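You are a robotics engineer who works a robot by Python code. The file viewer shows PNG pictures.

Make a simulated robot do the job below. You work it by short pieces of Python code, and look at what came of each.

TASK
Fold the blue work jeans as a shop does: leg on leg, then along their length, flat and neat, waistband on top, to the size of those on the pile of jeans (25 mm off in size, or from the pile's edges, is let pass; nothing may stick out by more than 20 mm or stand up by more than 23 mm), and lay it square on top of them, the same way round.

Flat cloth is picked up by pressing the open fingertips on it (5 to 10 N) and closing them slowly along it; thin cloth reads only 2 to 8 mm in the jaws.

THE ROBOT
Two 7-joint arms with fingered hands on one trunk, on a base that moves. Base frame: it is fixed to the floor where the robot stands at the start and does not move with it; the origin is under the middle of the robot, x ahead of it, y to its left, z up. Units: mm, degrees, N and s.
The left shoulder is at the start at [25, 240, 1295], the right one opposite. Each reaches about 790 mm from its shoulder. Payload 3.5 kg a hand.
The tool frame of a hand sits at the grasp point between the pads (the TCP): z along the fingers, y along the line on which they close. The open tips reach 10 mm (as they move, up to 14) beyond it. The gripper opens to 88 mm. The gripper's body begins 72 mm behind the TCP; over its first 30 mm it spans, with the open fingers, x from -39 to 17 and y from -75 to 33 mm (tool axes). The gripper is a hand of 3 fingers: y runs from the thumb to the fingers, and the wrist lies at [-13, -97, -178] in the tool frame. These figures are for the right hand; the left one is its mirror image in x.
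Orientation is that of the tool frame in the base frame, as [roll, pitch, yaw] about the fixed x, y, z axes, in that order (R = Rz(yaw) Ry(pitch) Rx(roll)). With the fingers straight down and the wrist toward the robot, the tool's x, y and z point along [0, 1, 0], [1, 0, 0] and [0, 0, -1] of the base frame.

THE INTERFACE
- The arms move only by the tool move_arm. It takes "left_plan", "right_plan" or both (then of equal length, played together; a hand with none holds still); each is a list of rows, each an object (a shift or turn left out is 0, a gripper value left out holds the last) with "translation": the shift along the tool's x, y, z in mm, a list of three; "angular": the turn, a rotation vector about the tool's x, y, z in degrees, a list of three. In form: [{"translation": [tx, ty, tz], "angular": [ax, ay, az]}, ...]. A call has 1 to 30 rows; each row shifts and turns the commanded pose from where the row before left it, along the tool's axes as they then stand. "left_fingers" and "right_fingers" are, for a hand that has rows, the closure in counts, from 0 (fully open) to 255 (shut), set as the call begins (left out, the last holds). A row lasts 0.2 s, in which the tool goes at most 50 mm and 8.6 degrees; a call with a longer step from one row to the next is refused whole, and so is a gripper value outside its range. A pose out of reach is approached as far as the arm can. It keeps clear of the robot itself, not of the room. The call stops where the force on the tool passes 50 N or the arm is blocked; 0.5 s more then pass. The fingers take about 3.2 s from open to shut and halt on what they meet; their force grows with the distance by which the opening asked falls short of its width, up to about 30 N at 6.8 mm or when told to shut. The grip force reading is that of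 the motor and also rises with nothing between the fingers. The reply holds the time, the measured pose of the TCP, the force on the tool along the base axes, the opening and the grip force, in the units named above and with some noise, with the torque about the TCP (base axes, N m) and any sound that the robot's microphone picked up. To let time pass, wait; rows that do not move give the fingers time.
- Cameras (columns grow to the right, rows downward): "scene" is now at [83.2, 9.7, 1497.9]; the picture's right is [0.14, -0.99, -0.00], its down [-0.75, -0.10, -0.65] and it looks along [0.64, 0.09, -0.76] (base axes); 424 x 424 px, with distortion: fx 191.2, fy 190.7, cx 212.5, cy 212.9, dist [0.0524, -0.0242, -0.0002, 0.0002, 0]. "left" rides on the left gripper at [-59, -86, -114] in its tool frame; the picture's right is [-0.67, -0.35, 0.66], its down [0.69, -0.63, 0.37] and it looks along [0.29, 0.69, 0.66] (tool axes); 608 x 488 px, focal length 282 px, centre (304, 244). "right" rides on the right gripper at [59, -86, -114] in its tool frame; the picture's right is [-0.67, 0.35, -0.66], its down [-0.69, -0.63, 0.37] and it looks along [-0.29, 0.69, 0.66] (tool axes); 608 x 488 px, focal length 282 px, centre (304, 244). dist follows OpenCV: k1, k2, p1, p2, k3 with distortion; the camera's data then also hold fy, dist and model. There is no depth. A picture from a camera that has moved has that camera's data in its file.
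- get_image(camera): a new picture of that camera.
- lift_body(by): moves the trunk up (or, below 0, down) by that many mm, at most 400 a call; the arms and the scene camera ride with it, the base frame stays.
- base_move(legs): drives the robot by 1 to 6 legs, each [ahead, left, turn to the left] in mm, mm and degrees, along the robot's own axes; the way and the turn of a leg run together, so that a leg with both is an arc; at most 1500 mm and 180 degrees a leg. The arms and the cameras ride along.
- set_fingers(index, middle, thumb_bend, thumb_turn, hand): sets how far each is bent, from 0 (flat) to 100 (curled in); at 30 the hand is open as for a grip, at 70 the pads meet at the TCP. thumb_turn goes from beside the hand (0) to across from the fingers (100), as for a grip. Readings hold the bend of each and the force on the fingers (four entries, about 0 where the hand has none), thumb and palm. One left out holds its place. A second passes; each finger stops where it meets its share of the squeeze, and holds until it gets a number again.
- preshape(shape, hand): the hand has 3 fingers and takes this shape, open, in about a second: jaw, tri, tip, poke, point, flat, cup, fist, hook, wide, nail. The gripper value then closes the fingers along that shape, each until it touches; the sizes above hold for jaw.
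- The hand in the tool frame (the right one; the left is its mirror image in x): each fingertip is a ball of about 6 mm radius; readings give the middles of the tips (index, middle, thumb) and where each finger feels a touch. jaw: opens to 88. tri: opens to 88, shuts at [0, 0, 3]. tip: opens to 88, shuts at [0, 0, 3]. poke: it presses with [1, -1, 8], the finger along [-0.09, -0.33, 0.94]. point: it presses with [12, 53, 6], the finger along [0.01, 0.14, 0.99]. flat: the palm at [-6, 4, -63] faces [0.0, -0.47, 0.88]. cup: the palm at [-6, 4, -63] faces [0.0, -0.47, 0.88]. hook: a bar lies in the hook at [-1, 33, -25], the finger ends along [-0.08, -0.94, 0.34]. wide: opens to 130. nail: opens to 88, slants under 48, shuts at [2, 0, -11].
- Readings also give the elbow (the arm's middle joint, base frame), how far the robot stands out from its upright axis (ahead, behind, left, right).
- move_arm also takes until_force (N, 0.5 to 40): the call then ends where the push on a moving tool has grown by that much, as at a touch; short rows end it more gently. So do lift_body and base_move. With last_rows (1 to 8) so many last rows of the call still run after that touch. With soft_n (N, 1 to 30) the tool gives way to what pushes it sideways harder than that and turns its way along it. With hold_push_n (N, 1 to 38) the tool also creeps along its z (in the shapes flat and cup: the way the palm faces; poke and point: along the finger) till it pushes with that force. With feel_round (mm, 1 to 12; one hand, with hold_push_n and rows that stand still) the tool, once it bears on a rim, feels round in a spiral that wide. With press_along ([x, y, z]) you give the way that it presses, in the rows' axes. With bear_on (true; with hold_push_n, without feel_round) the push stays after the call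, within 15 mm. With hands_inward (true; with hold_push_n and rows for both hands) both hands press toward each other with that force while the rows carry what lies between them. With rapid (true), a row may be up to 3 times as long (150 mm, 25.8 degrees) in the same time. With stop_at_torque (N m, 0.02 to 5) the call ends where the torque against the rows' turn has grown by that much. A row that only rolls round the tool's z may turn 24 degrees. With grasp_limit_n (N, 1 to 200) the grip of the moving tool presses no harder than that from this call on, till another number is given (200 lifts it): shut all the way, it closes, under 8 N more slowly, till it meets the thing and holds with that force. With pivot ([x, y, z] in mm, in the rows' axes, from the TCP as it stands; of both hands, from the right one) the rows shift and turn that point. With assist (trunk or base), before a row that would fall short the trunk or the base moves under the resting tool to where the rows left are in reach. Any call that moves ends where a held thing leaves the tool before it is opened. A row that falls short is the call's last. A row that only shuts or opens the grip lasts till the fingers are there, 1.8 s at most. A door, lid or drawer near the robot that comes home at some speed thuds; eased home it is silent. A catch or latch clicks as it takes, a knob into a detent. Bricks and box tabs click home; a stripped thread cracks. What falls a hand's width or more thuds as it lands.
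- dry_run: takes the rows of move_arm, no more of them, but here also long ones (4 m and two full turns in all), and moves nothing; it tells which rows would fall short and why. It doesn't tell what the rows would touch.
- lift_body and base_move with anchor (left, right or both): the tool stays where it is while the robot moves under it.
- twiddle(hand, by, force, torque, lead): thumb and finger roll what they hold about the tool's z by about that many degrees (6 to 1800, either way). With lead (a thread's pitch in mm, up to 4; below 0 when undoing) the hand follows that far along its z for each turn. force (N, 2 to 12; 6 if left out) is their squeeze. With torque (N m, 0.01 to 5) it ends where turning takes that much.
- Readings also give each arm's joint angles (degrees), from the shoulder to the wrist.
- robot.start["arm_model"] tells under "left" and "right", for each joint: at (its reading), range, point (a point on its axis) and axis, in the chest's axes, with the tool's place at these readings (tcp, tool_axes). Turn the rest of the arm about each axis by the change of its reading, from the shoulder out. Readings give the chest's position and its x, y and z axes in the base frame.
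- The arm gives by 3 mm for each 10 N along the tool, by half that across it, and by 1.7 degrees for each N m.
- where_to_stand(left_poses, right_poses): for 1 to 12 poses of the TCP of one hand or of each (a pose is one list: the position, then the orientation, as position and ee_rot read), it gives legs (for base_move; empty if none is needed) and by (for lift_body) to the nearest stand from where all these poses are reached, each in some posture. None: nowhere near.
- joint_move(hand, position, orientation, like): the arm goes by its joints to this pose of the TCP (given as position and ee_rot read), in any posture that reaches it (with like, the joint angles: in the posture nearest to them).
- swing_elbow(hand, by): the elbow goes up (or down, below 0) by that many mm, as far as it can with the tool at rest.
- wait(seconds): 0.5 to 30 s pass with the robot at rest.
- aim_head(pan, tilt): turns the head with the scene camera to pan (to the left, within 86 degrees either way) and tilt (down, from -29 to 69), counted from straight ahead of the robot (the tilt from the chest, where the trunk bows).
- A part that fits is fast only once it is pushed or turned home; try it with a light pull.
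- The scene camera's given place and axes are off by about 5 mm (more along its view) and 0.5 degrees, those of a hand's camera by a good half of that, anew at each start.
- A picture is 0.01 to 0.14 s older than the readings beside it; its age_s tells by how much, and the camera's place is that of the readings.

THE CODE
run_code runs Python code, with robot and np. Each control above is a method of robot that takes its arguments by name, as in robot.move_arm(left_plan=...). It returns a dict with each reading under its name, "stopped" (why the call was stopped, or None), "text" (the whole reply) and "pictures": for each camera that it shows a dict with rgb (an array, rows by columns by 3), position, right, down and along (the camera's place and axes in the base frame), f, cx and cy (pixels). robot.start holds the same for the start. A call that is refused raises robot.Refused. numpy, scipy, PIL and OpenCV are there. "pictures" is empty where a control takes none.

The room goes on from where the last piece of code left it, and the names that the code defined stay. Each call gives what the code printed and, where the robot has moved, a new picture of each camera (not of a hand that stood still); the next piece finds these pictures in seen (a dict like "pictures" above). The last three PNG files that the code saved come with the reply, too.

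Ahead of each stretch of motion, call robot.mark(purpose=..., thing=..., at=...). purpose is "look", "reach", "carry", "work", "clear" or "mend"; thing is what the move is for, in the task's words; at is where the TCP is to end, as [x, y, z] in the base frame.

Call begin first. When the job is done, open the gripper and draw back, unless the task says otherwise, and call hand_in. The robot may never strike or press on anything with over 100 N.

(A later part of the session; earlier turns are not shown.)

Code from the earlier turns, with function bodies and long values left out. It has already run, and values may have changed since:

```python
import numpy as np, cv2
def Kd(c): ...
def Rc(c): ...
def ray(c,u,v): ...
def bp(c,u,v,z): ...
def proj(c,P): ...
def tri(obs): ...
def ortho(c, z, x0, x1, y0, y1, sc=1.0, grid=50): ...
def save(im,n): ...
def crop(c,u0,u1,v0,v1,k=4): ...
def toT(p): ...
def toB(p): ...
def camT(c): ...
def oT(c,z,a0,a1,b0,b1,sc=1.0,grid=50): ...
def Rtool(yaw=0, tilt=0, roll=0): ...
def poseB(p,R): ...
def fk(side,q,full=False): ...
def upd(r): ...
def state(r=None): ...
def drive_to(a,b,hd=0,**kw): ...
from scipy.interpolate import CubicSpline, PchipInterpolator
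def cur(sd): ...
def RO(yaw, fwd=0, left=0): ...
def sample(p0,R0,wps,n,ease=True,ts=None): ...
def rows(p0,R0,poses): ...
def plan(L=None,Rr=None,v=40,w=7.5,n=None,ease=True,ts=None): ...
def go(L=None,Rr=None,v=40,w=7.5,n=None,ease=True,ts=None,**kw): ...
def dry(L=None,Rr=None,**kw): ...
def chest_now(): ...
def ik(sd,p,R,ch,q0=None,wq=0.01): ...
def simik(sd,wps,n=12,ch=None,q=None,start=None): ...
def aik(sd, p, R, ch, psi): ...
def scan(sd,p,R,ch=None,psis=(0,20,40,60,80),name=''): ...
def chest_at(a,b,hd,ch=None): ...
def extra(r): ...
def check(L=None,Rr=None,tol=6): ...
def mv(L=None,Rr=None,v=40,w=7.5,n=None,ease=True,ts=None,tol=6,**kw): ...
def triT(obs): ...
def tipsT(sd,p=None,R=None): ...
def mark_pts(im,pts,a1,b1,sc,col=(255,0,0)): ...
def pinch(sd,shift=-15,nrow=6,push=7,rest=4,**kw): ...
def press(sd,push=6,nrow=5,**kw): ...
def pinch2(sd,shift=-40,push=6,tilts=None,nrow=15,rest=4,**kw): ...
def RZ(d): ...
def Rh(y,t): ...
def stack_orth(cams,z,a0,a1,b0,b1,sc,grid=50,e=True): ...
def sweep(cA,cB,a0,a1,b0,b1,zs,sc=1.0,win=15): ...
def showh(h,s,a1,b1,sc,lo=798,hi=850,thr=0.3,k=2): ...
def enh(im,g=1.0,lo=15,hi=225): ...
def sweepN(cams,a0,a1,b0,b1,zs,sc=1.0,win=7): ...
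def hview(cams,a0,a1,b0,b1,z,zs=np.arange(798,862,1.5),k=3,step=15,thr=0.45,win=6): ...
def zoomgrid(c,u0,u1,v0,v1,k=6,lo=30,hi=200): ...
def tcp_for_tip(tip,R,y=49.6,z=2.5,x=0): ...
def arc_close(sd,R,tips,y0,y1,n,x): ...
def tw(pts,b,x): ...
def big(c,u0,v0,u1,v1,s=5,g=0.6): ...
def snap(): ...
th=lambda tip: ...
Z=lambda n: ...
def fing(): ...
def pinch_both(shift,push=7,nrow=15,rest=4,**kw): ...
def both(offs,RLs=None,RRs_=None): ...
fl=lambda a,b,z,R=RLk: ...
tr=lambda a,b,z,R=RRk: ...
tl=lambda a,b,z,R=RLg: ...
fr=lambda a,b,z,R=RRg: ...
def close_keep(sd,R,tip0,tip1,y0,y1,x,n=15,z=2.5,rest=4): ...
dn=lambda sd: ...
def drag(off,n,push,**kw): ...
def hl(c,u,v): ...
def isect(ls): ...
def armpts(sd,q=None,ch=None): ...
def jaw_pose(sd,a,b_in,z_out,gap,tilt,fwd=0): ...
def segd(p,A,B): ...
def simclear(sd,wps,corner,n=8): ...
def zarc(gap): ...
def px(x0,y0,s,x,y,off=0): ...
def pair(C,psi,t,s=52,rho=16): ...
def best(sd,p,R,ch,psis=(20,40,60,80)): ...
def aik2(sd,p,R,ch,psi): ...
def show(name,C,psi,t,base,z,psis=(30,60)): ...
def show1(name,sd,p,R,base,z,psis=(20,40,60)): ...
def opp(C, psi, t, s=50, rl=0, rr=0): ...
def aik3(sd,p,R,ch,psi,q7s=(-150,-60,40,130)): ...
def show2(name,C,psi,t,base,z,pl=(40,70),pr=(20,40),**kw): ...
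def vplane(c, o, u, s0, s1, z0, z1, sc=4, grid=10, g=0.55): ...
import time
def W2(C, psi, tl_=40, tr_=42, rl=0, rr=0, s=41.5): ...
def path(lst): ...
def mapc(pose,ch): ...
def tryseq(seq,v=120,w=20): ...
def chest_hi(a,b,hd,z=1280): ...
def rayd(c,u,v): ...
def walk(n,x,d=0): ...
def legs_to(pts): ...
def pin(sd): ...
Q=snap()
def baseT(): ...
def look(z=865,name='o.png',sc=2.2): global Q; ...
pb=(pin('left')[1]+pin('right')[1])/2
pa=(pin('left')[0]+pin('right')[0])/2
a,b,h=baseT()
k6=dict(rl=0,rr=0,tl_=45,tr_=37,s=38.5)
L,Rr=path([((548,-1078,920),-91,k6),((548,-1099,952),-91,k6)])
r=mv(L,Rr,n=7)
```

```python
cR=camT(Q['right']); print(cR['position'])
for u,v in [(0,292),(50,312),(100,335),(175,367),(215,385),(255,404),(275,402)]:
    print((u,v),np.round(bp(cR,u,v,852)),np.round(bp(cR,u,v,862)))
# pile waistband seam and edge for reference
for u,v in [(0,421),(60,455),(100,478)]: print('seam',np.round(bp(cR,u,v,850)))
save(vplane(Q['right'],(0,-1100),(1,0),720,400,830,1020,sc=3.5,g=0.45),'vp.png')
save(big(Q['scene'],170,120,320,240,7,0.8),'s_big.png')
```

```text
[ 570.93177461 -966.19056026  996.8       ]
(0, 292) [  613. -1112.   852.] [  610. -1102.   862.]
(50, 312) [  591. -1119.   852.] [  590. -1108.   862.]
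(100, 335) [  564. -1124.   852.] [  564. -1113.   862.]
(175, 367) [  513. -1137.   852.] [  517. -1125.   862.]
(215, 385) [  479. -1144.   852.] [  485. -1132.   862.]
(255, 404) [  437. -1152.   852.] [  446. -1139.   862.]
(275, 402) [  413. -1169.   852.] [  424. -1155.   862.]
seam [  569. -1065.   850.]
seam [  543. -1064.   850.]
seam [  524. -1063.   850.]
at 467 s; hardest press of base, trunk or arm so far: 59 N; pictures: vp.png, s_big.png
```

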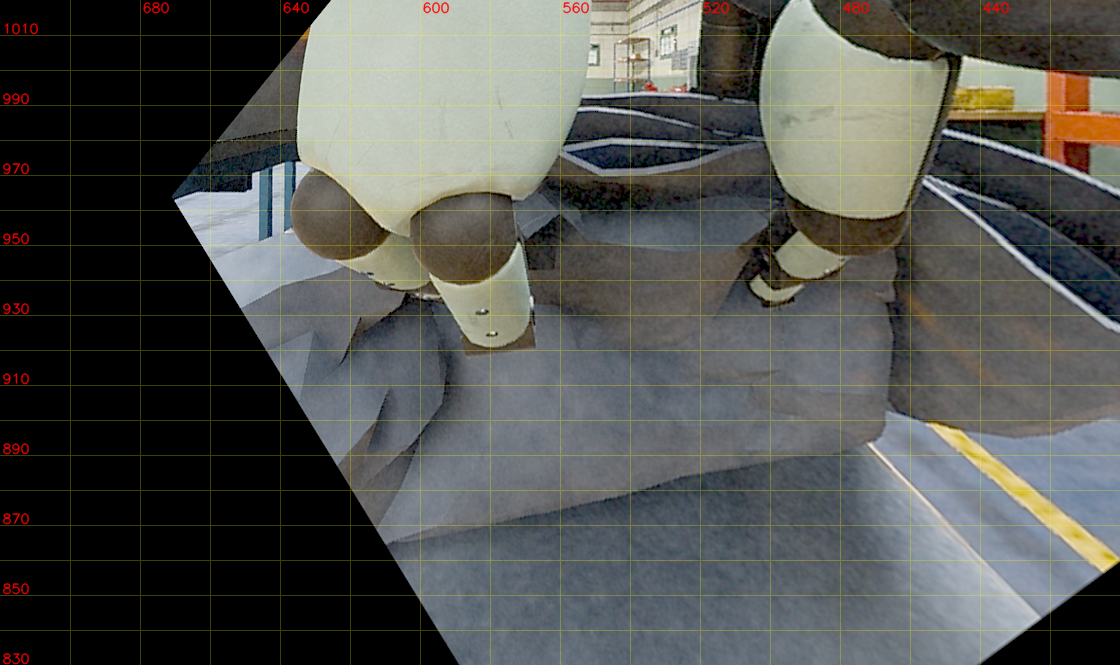

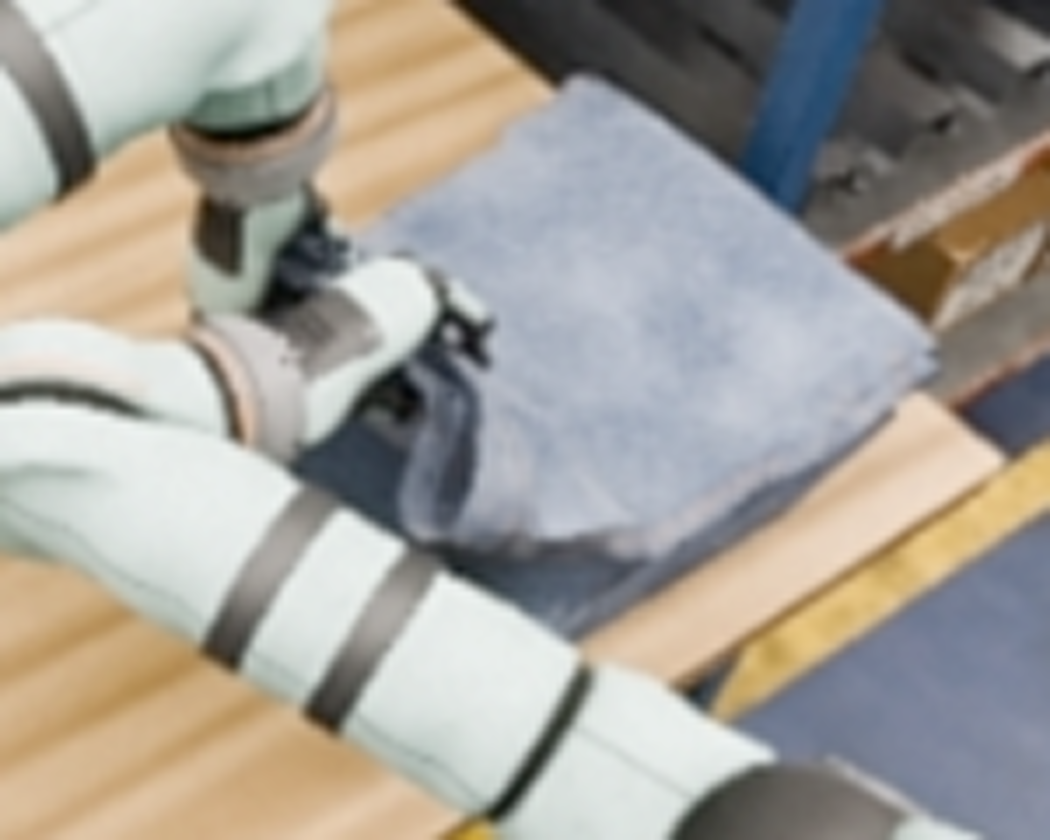

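```python
k7=dict(rl=0,rr=0,tl_=45,tr_=38,s=38.5)
Lp,Rp=W2((548,-1076,920),-90.5,**k7)
RLx,RRx=Lp[1],Rp[1]
tipL0=Lp[0]+RLx@[2,6,3]; tipR0=Rp[0]+RRx@[-2,-15,3]; print(tipL0,tipR0)
def sweep_poses(n=16,end=(-1005,866)):
    u=np.arange(1,n+1)/n
    f=PchipInterpolator([0,.15,.45,.75,1],[[0,0],[3,-1],[20,-18],[42,-40],[end[0]-tipL0[1],end[1]-tipL0[2]]])(u)
    Ls=[(tcp_for_tip(tipL0+[0,d[0],d[1]],RLx,6+43.6*x,3,2),RLx) for d,x in zip(f,u)]
    Rs=[(tcp_for_tip(tipR0+[0,d[0],d[1]],RRx,min(-15,-7-43*x),2.5,-2),RRx) for d,x in zip(f,u)]
    return Ls,Rs
Ls,Rs=sweep_poses()
pl=dict(left_plan=rows(*cur('left'),sample(*cur('left'),[Lp],5)+Ls),right_plan=rows(*cur('right'),sample(*cur('right'),[Rp],5)+Rs))
print(robot.dry_run(**pl)['text'][:400]); print(Ls[-1][0],Rs[-1][0])
```

```text
[  584.5726573  -1067.83356026   911.51471863] [  507.57030815 -1067.76676783   913.84338525]
every row is in reach
left fingertips at the last pose, as now bent (base frame): [[779.0, -905.0, 897.0], [765.0, -911.0, 900.0], [783.0, -918.0, 913.0]]
right fingertips at the last pose, as now bent (base frame): [[706.0, -932.0, 899.0], [692.0, -937.0, 899.0], [694.0, -917.0, 888.0]]
[  586.28503154 -1037.96737439   903.19381669] [  509.23983329 -1042.81060298   901.08176727]
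at 467 s; hardest press of base, trunk or arm so far: 59 N; pictures: scene
```

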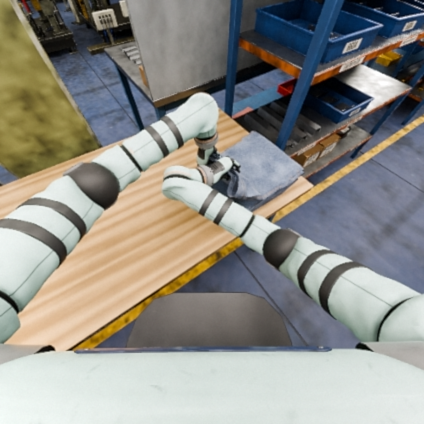

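```python
robot.mark(purpose='carry',thing='folded blue jeans onto the pile',at=[float(x) for x in toB(Rp[0])])
L,Rr=path([((548,-1084,936),-90.5,k7),((548,-1074,922),-90.5,k7)])
r=mv(L,Rr,n=5)
time.sleep(.5); look(880)
save(big(Q['right'],0,80,440,488,2.5,0.45),'r_big.png')
save(oT(Q['scene'],875,360,780,-1480,-980,2.2,20),'o1.png')
```

```text
left T [  586.9 -1067.6   919.7] y [ 0.    0.71 -0.7 ] z [-0.   -0.7  -0.71] F [-2.8 -0.3 -1.9] open 0.0 grip 21.8 q [66.0, 17.3, -49.3, 66.8, 91.9, -108.2, -149.7] elb [ 527. -726. 1098.]
right T [  509.9 -1075.2   927.1] y [-0.01 -0.79  0.61] z [-0.   -0.61 -0.79] F [ 1.5 -1.1  0.6] open 0.0 grip 21.7 q [47.1, -7.6, -48.1, 66.3, 24.2, -162.1, 163.6] elb [  233. -1005.  1005.]
t 468.3 base T [ 119.8 -749.1] -34.3 chest T [ 115.6 -745.3 1216.9] chest z ax [ 0.062 -0.042  0.997] out [620.0, 260.0, 320.0, 310.0] trunk [-292.0, 162.0] stopped None
pins [  589. -1075.   922.] [  507. -1074.   921.] cam [  645. -1049.  1061.]
at 468 s; hardest press of base, trunk or arm so far: 59 N; pictures: scene, right, left, o.png, r_big.png, o1.png
```

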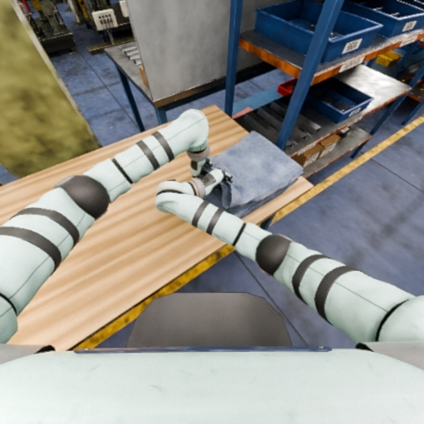

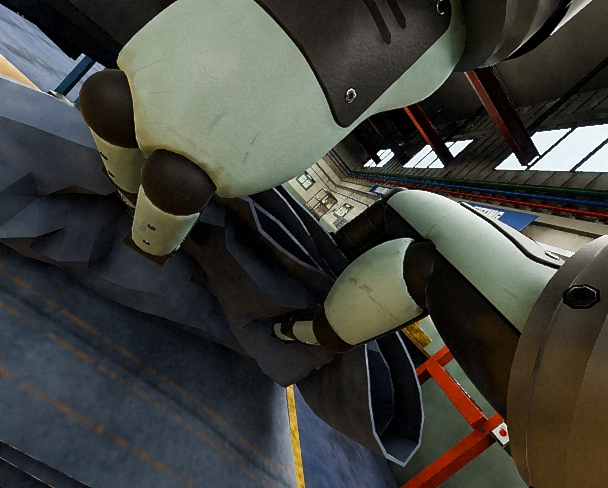

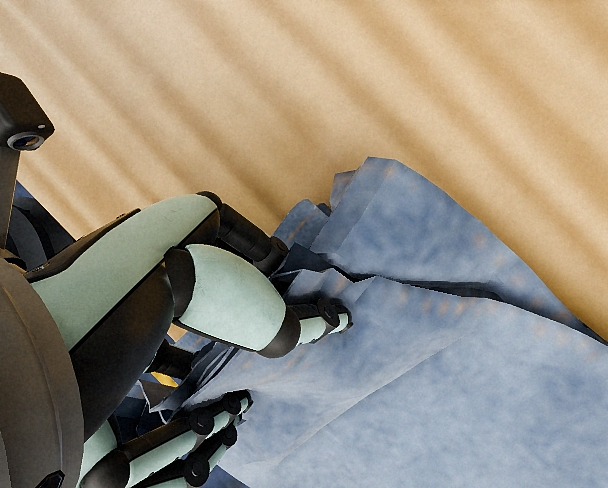

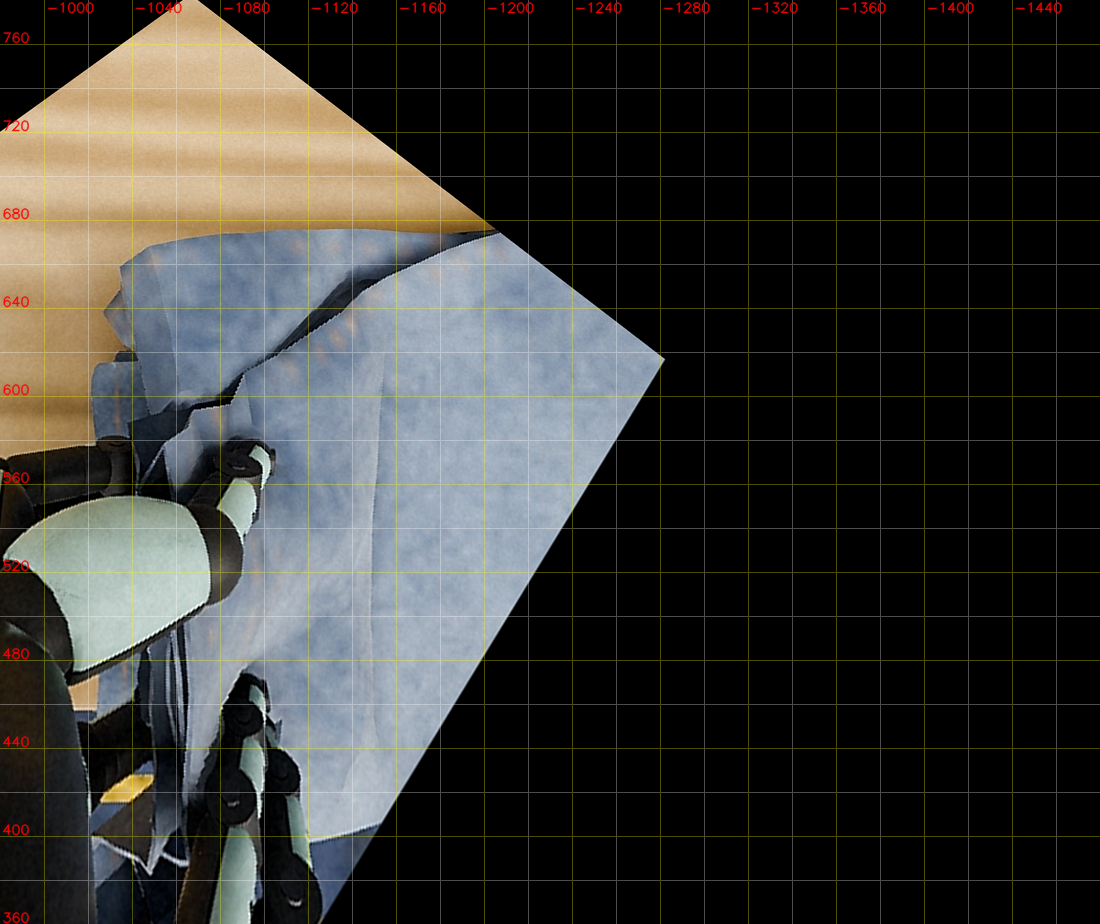

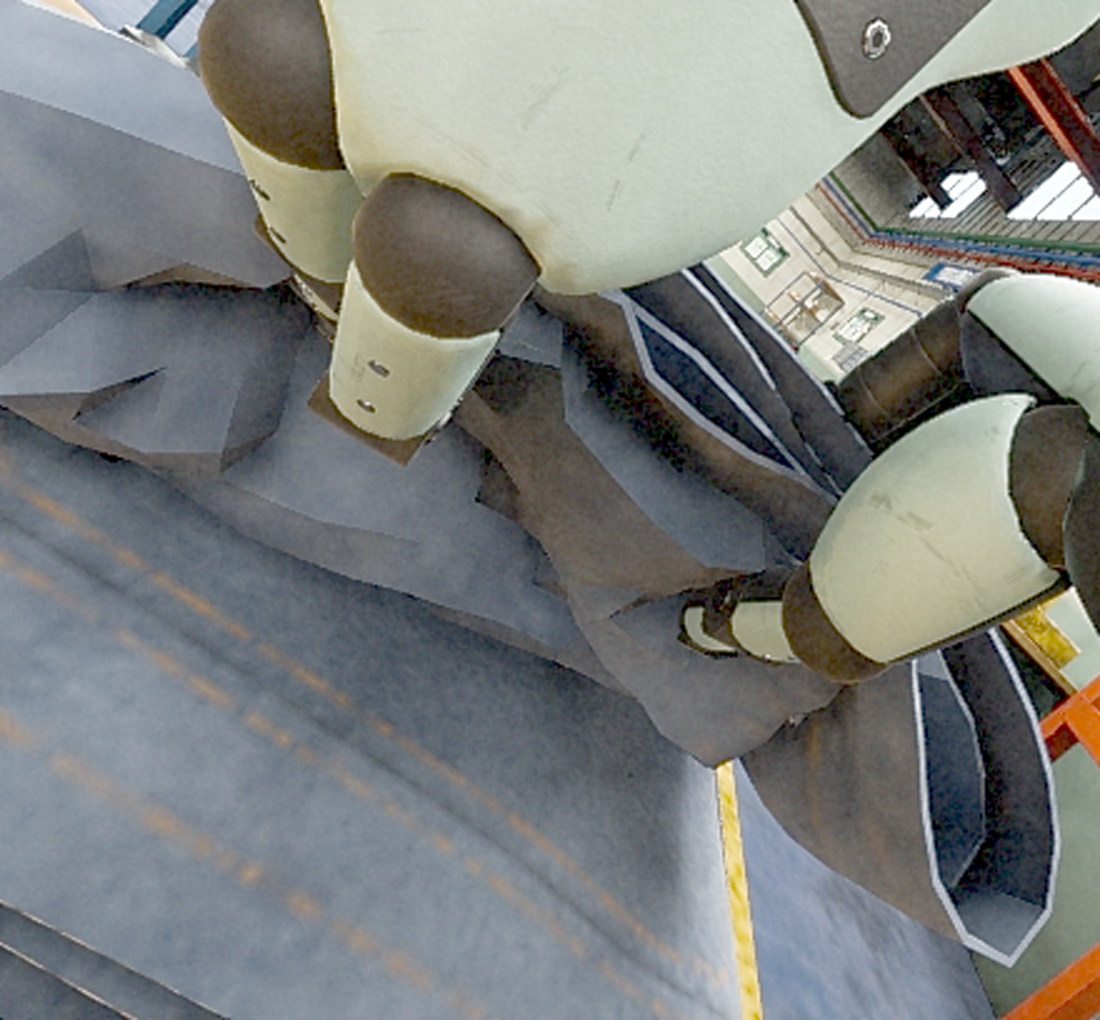

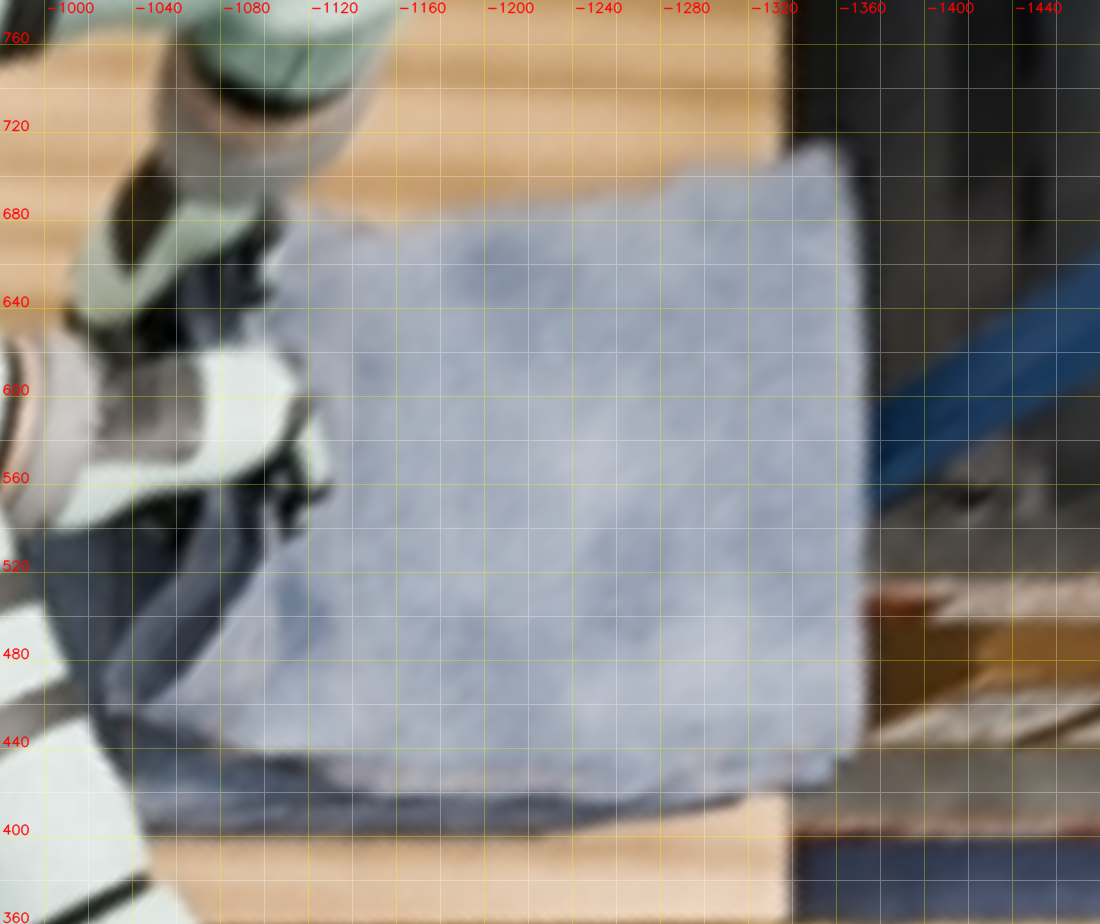

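```python
L,Rr=path([((548,-1056,912),-90.5,k7)])
r=mv(L,Rr,n=4)
time.sleep(.5); look(880)
save(big(Q['right'],0,80,440,488,2.5,0.45),'r_big.png')
save(oT(Q['scene'],875,360,780,-1480,-980,2.2,20),'o1.png')
```

```text
left T [  586.5 -1050.5   910.2] y [ 0.    0.71 -0.71] z [-0.01 -0.71 -0.71] F [-3.7 -0.  -2.2] open 0.0 grip 21.5 q [63.0, 20.1, -49.4, 71.7, 91.6, -107.9, -149.0] elb [ 532. -707. 1088.]
right T [  509.3 -1058.6   917.3] y [-0.01 -0.79  0.61] z [-0.   -0.61 -0.79] F [ 1.9 -1.3  0.8] open 0.0 grip 22.0 q [46.3, -10.3, -48.5, 63.5, 22.6, -161.7, 165.0] elb [ 233. -991. 1003.]
t 469.5 base T [ 119.8 -749.1] -34.3 chest T [ 115.6 -745.3 1216.9] chest z ax [ 0.062 -0.042  0.997] out [620.0, 260.0, 340.0, 310.0] trunk [-292.0, 162.0] stopped None
pins [  589. -1058.   912.] [  506. -1057.   911.] cam [  646. -1032.  1051.]
at 470 s; hardest press of base, trunk or arm so far: 59 N; pictures: scene, right, left, o.png, r_big.png, o1.png
```

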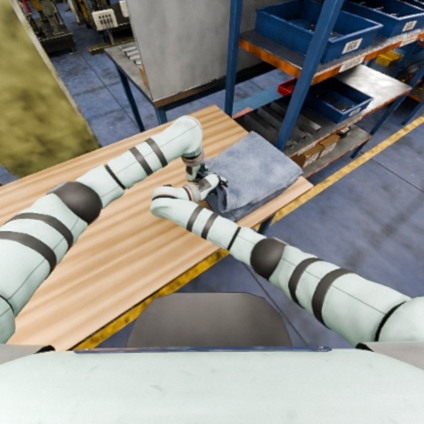

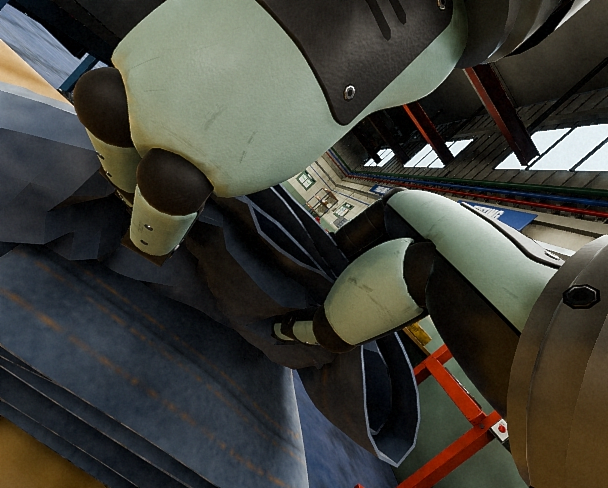

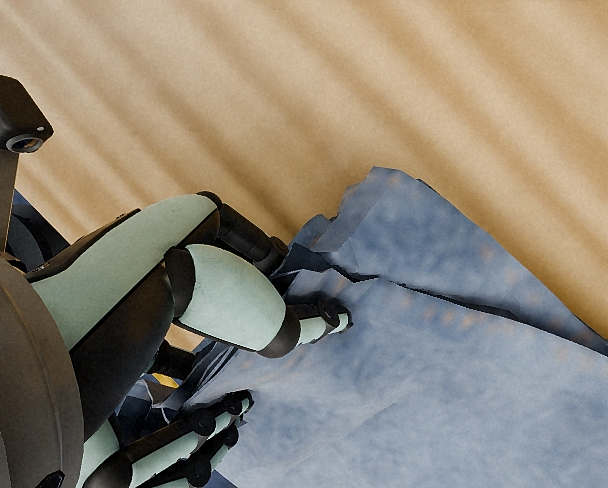

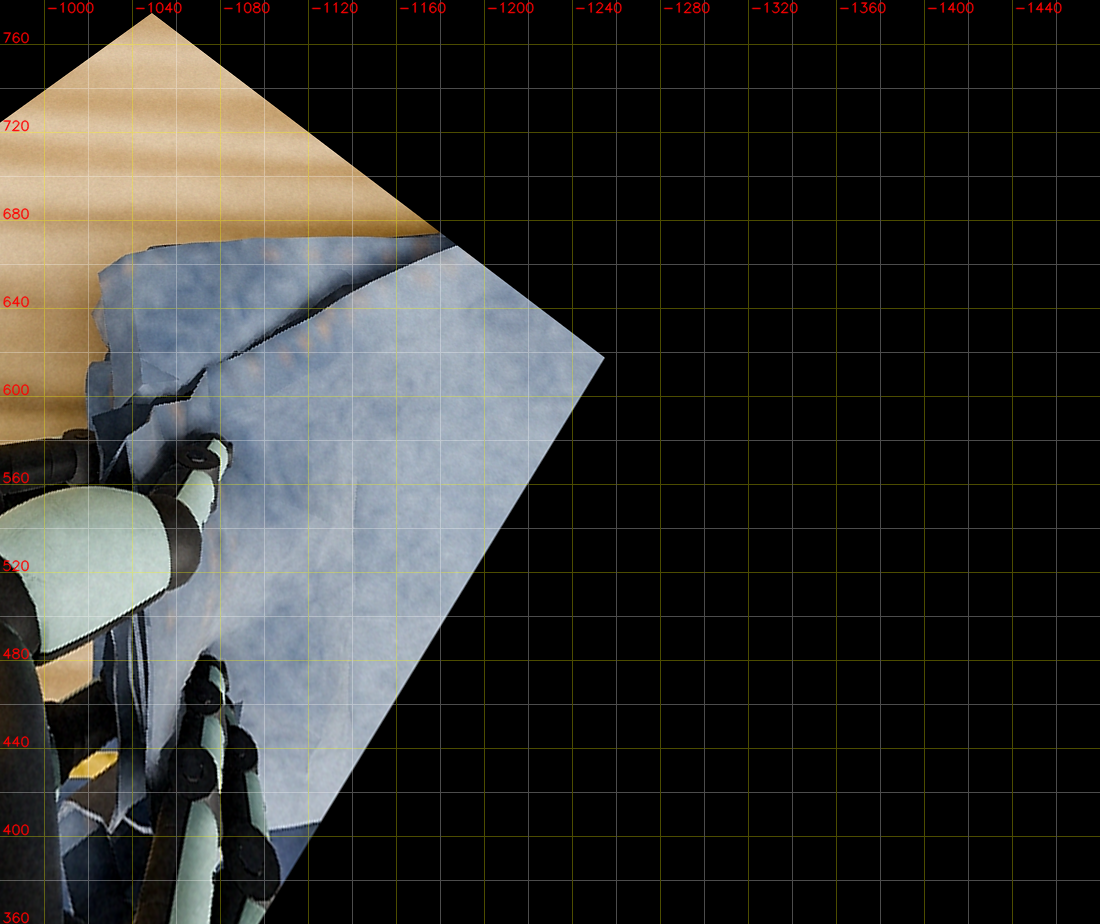

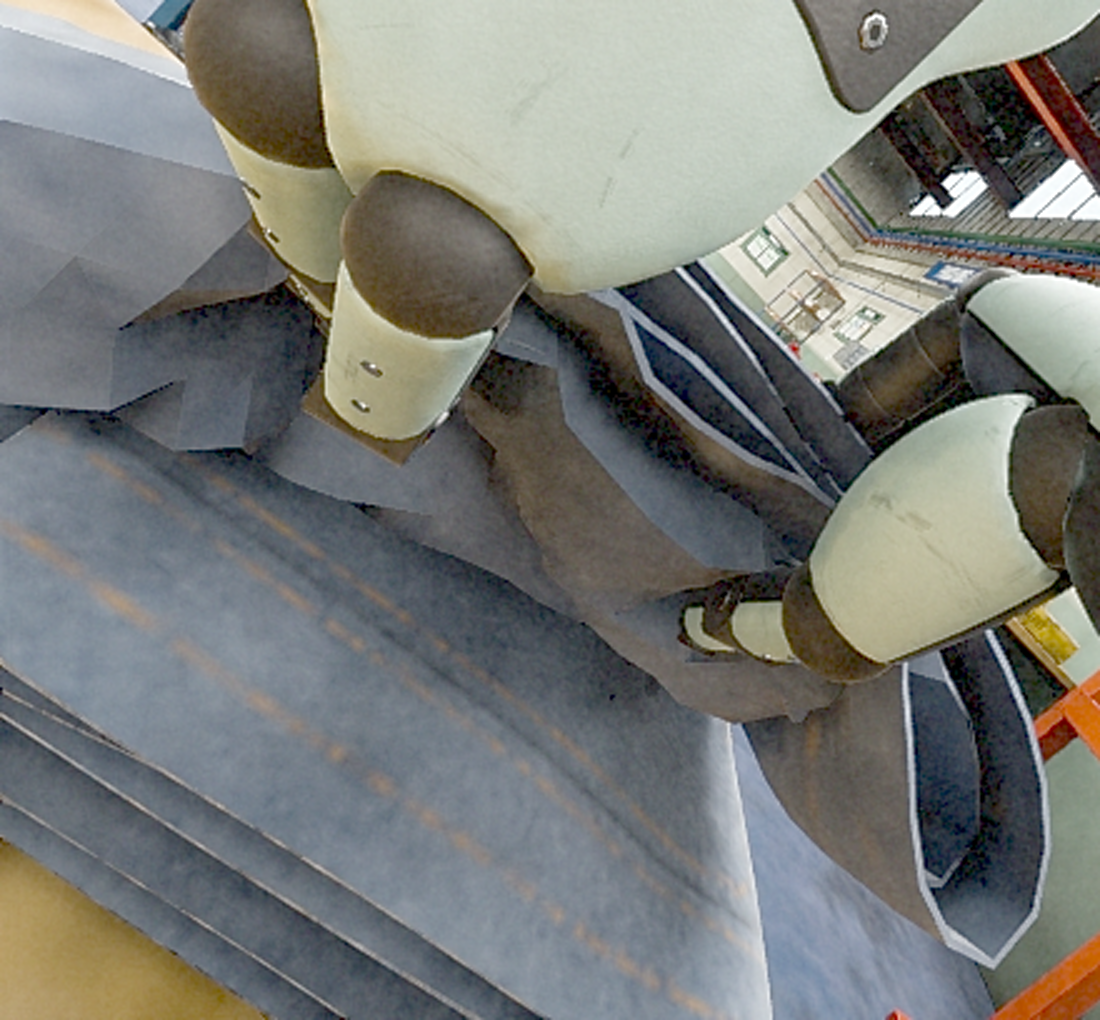

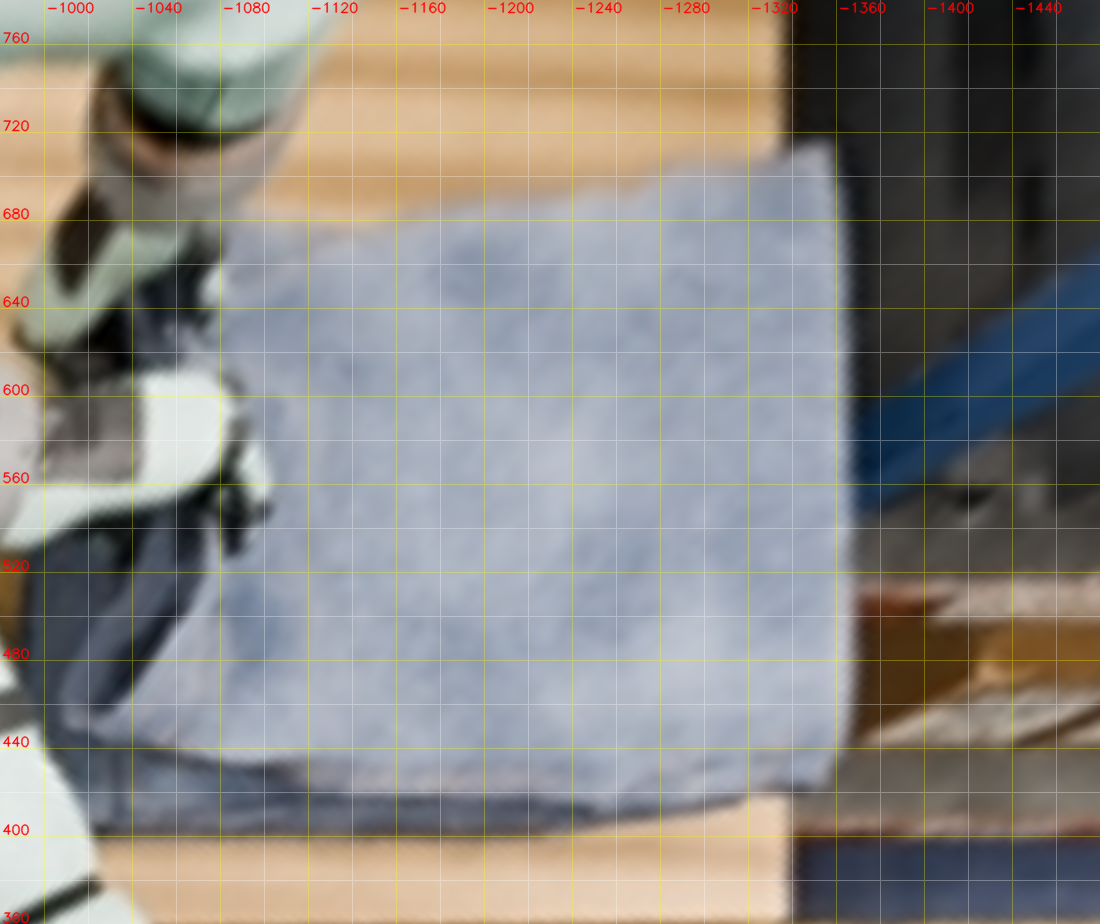

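```python
pL,RLx=cur('left'); pR,RRx=cur('right')
tipL0=pL+RLx@[2,6,3]; tipR0=pR+RRx@[-2,-15,3]; print(tipL0,tipR0)
def sweep_poses(n=16,end=(-992,868)):
    u=np.arange(1,n+1)/n
    f=PchipInterpolator([0,.15,.4,.7,1],[[0,0],[2,-1],[12,-14],[32,-31],[end[0]-tipL0[1],end[1]-tipL0[2]]])(u)
    Ls=[(tcp_for_tip(tipL0+[0,d[0],d[1]],RLx,6+43.6*x,3,2),RLx) for d,x in zip(f,u)]
    Rs=[(tcp_for_tip(tipR0+[0,d[0],d[1]-2*x],RRx,min(-15,-7-43*x),2.5,-2),RRx) for d,x in zip(f,u)]
    return Ls,Rs
for e in (-992,-1000,-1008):
    Ls,Rs=sweep_poses(end=(e,868))
    pl=dict(left_plan=rows(pL,RLx,Ls),right_plan=rows(pR,RRx,Rs))
    t=robot.dry_run(**pl)['text']; print(e,t[:120])
    if t.startswith('every'): break
assert t.startswith('every')
robot.mark(purpose='clear',thing='folded blue jeans',at=[float(x) for x in toB(Rs[-1][0])])
r=upd(robot.move_arm(**pl,left_fingers=0,right_fingers=0)); extra(r); state()
print(np.round(tipsT('left')),np.round(tipsT('right')))
time.sleep(.5); look(880)
save(big(Q['right'],0,80,440,488,2.5,0.45),'r_big.png')
save(oT(Q['scene'],875,360,780,-1480,-980,2.2,20),'o1.png')
```

```text
[  584.52087647 -1048.39153586   903.83936636] [  507.33461529 -1048.6180059    905.71499673]
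-992 right hand would fall short: row 15, 16 (row 15: the arm would meet the robot's body; short by 3.0 mm and 0.0 degrees; n
-1000 every row is in reach
left fingertips at the last pose, as now bent (base frame): [[777.0, -900.0, 899.0], [763.0, -906.
left T [  586.  -1032.9   905.4] y [ 0.01  0.7  -0.71] z [-0.   -0.71 -0.7 ] F [-1.1 -0.3  1.8] open 80.0 grip 0.0 q [60.6, 23.0, -49.7, 76.8, 91.5, -108.1, -147.6] elb [ 538. -688. 1081.]
right T [  509.5 -1037.8   899.9] y [-0.   -0.78  0.62] z [-0.01 -0.62 -0.78] F [-1.1 -0.5 -0.2] open 81.0 grip 0.0 q [47.1, -13.1, -51.1, 57.5, 26.3, -163.0, 171.0] elb [ 238. -975. 1007.]
t 473.9 base T [ 119.8 -749.1] -34.3 chest T [ 115.6 -744.6 1216.7] chest z ax [ 0.062 -0.041  0.997] out [600.0, 260.0, 360.0, 310.0] trunk [-292.0, 162.0] stopped None
[[  591. -1000.   869.]
 [  577. -1000.   867.]
 [  586. -1069.   941.]] [[  514. -1078.   928.]
 [  499. -1078.   928.]
 [  510.  -999.   868.]]
pins [  585. -1035.   904.] [  508. -1038.   898.] cam [  644. -1013.  1046.]
at 475 s; hardest press of base, trunk or arm so far: 59 N; pictures: scene, right, left, o.png, r_big.png, o1.png
```

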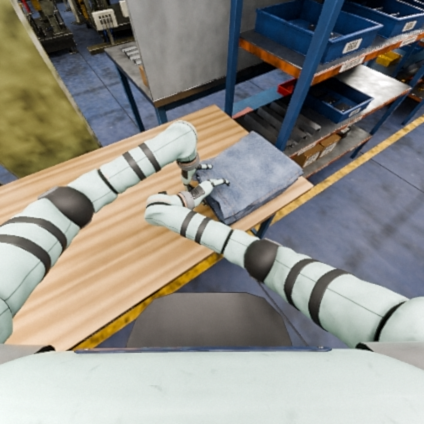

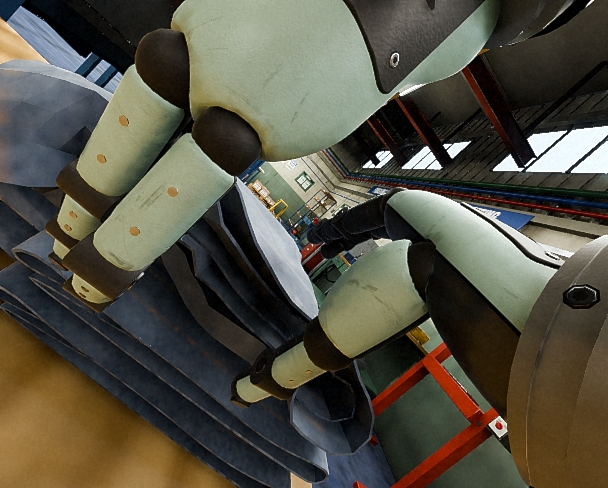

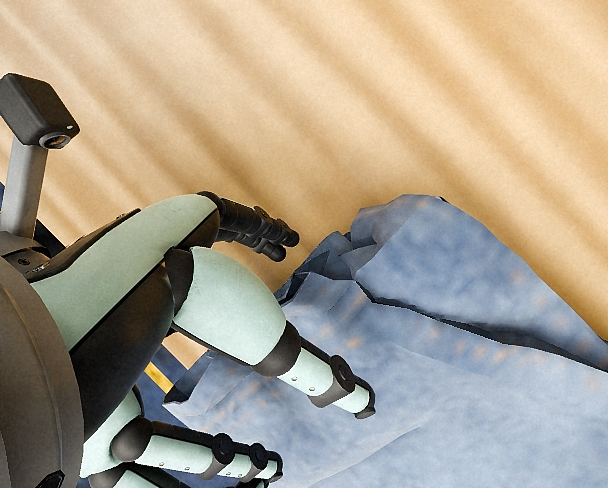

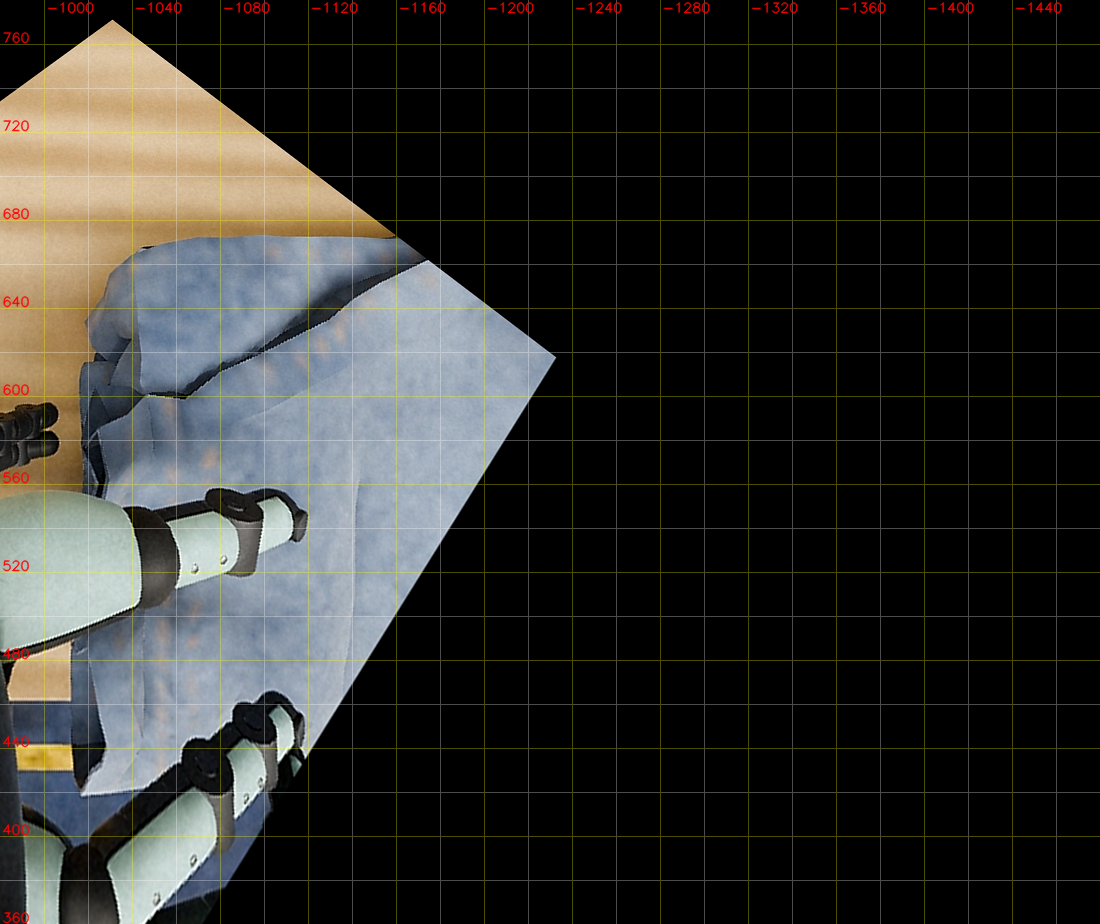

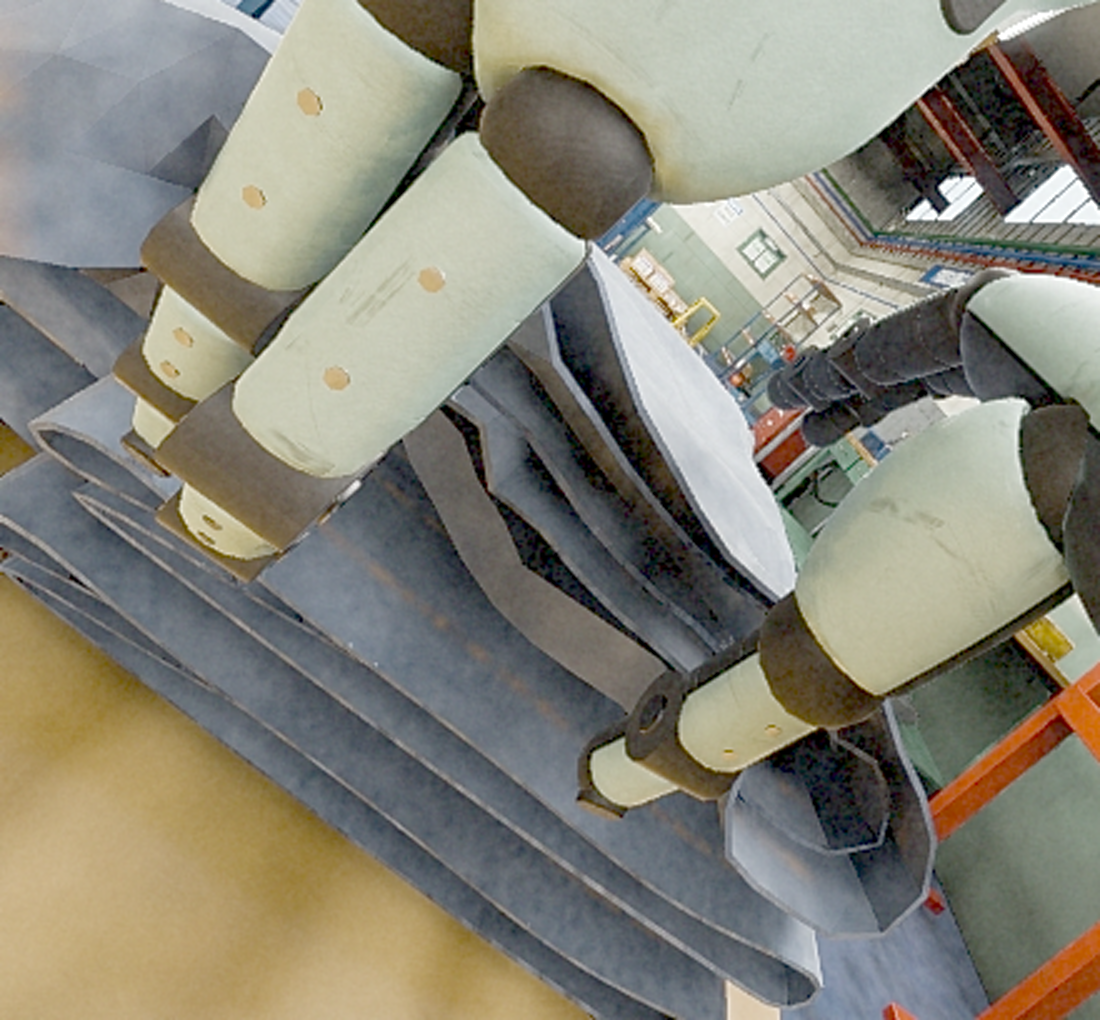

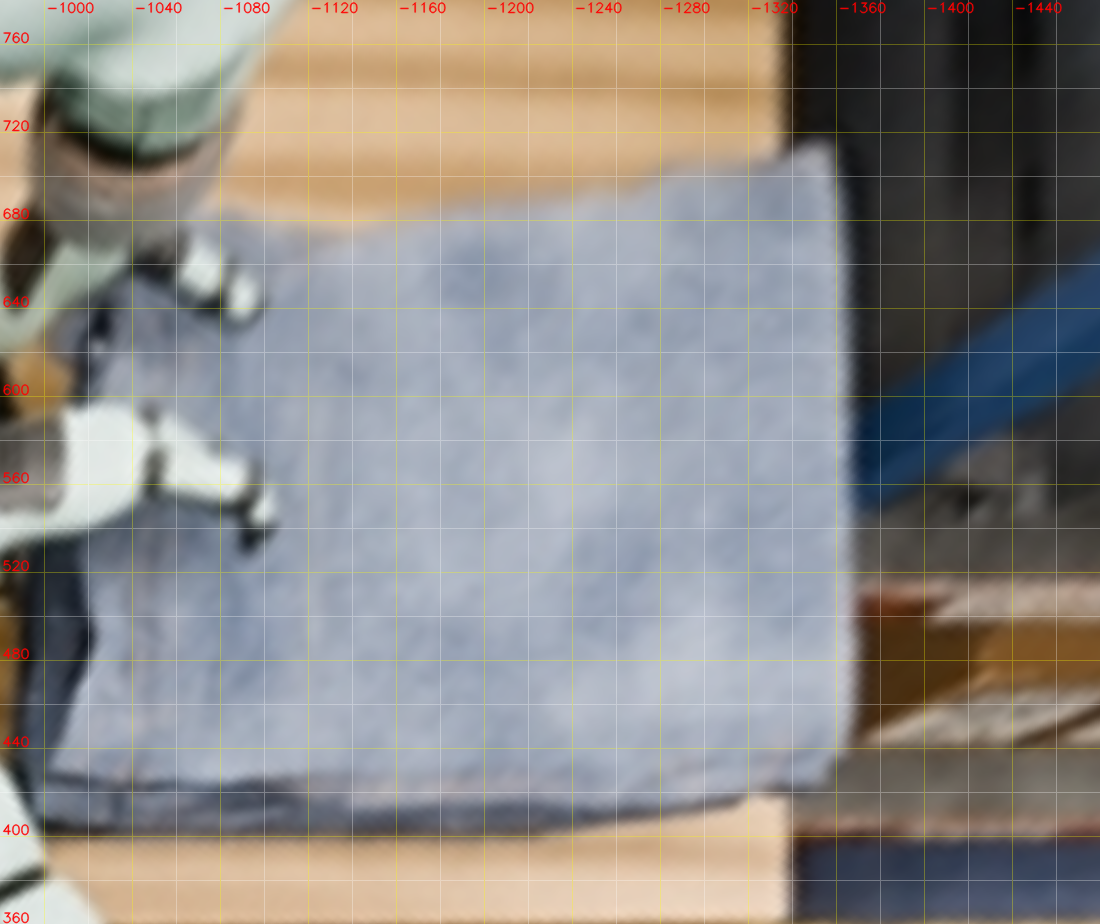

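```python
Qh9=Q
print(camT(Q['right'])['position'])
save(vplane(Q['right'],(0,-1020),(1,0),720,380,790,960,sc=4,g=0.45),'vp.png')
save(big(Q['left'],150,170,608,488,2.8,0.85),'l_big.png')
save(big(Q['scene'],170,120,320,240,7,0.8),'s_big.png')
```

```text
[ 569.28076791 -900.26428191  935.4       ]
at 475 s; hardest press of base, trunk or arm so far: 59 N; pictures: vp.png, l_big.png, s_big.png
```

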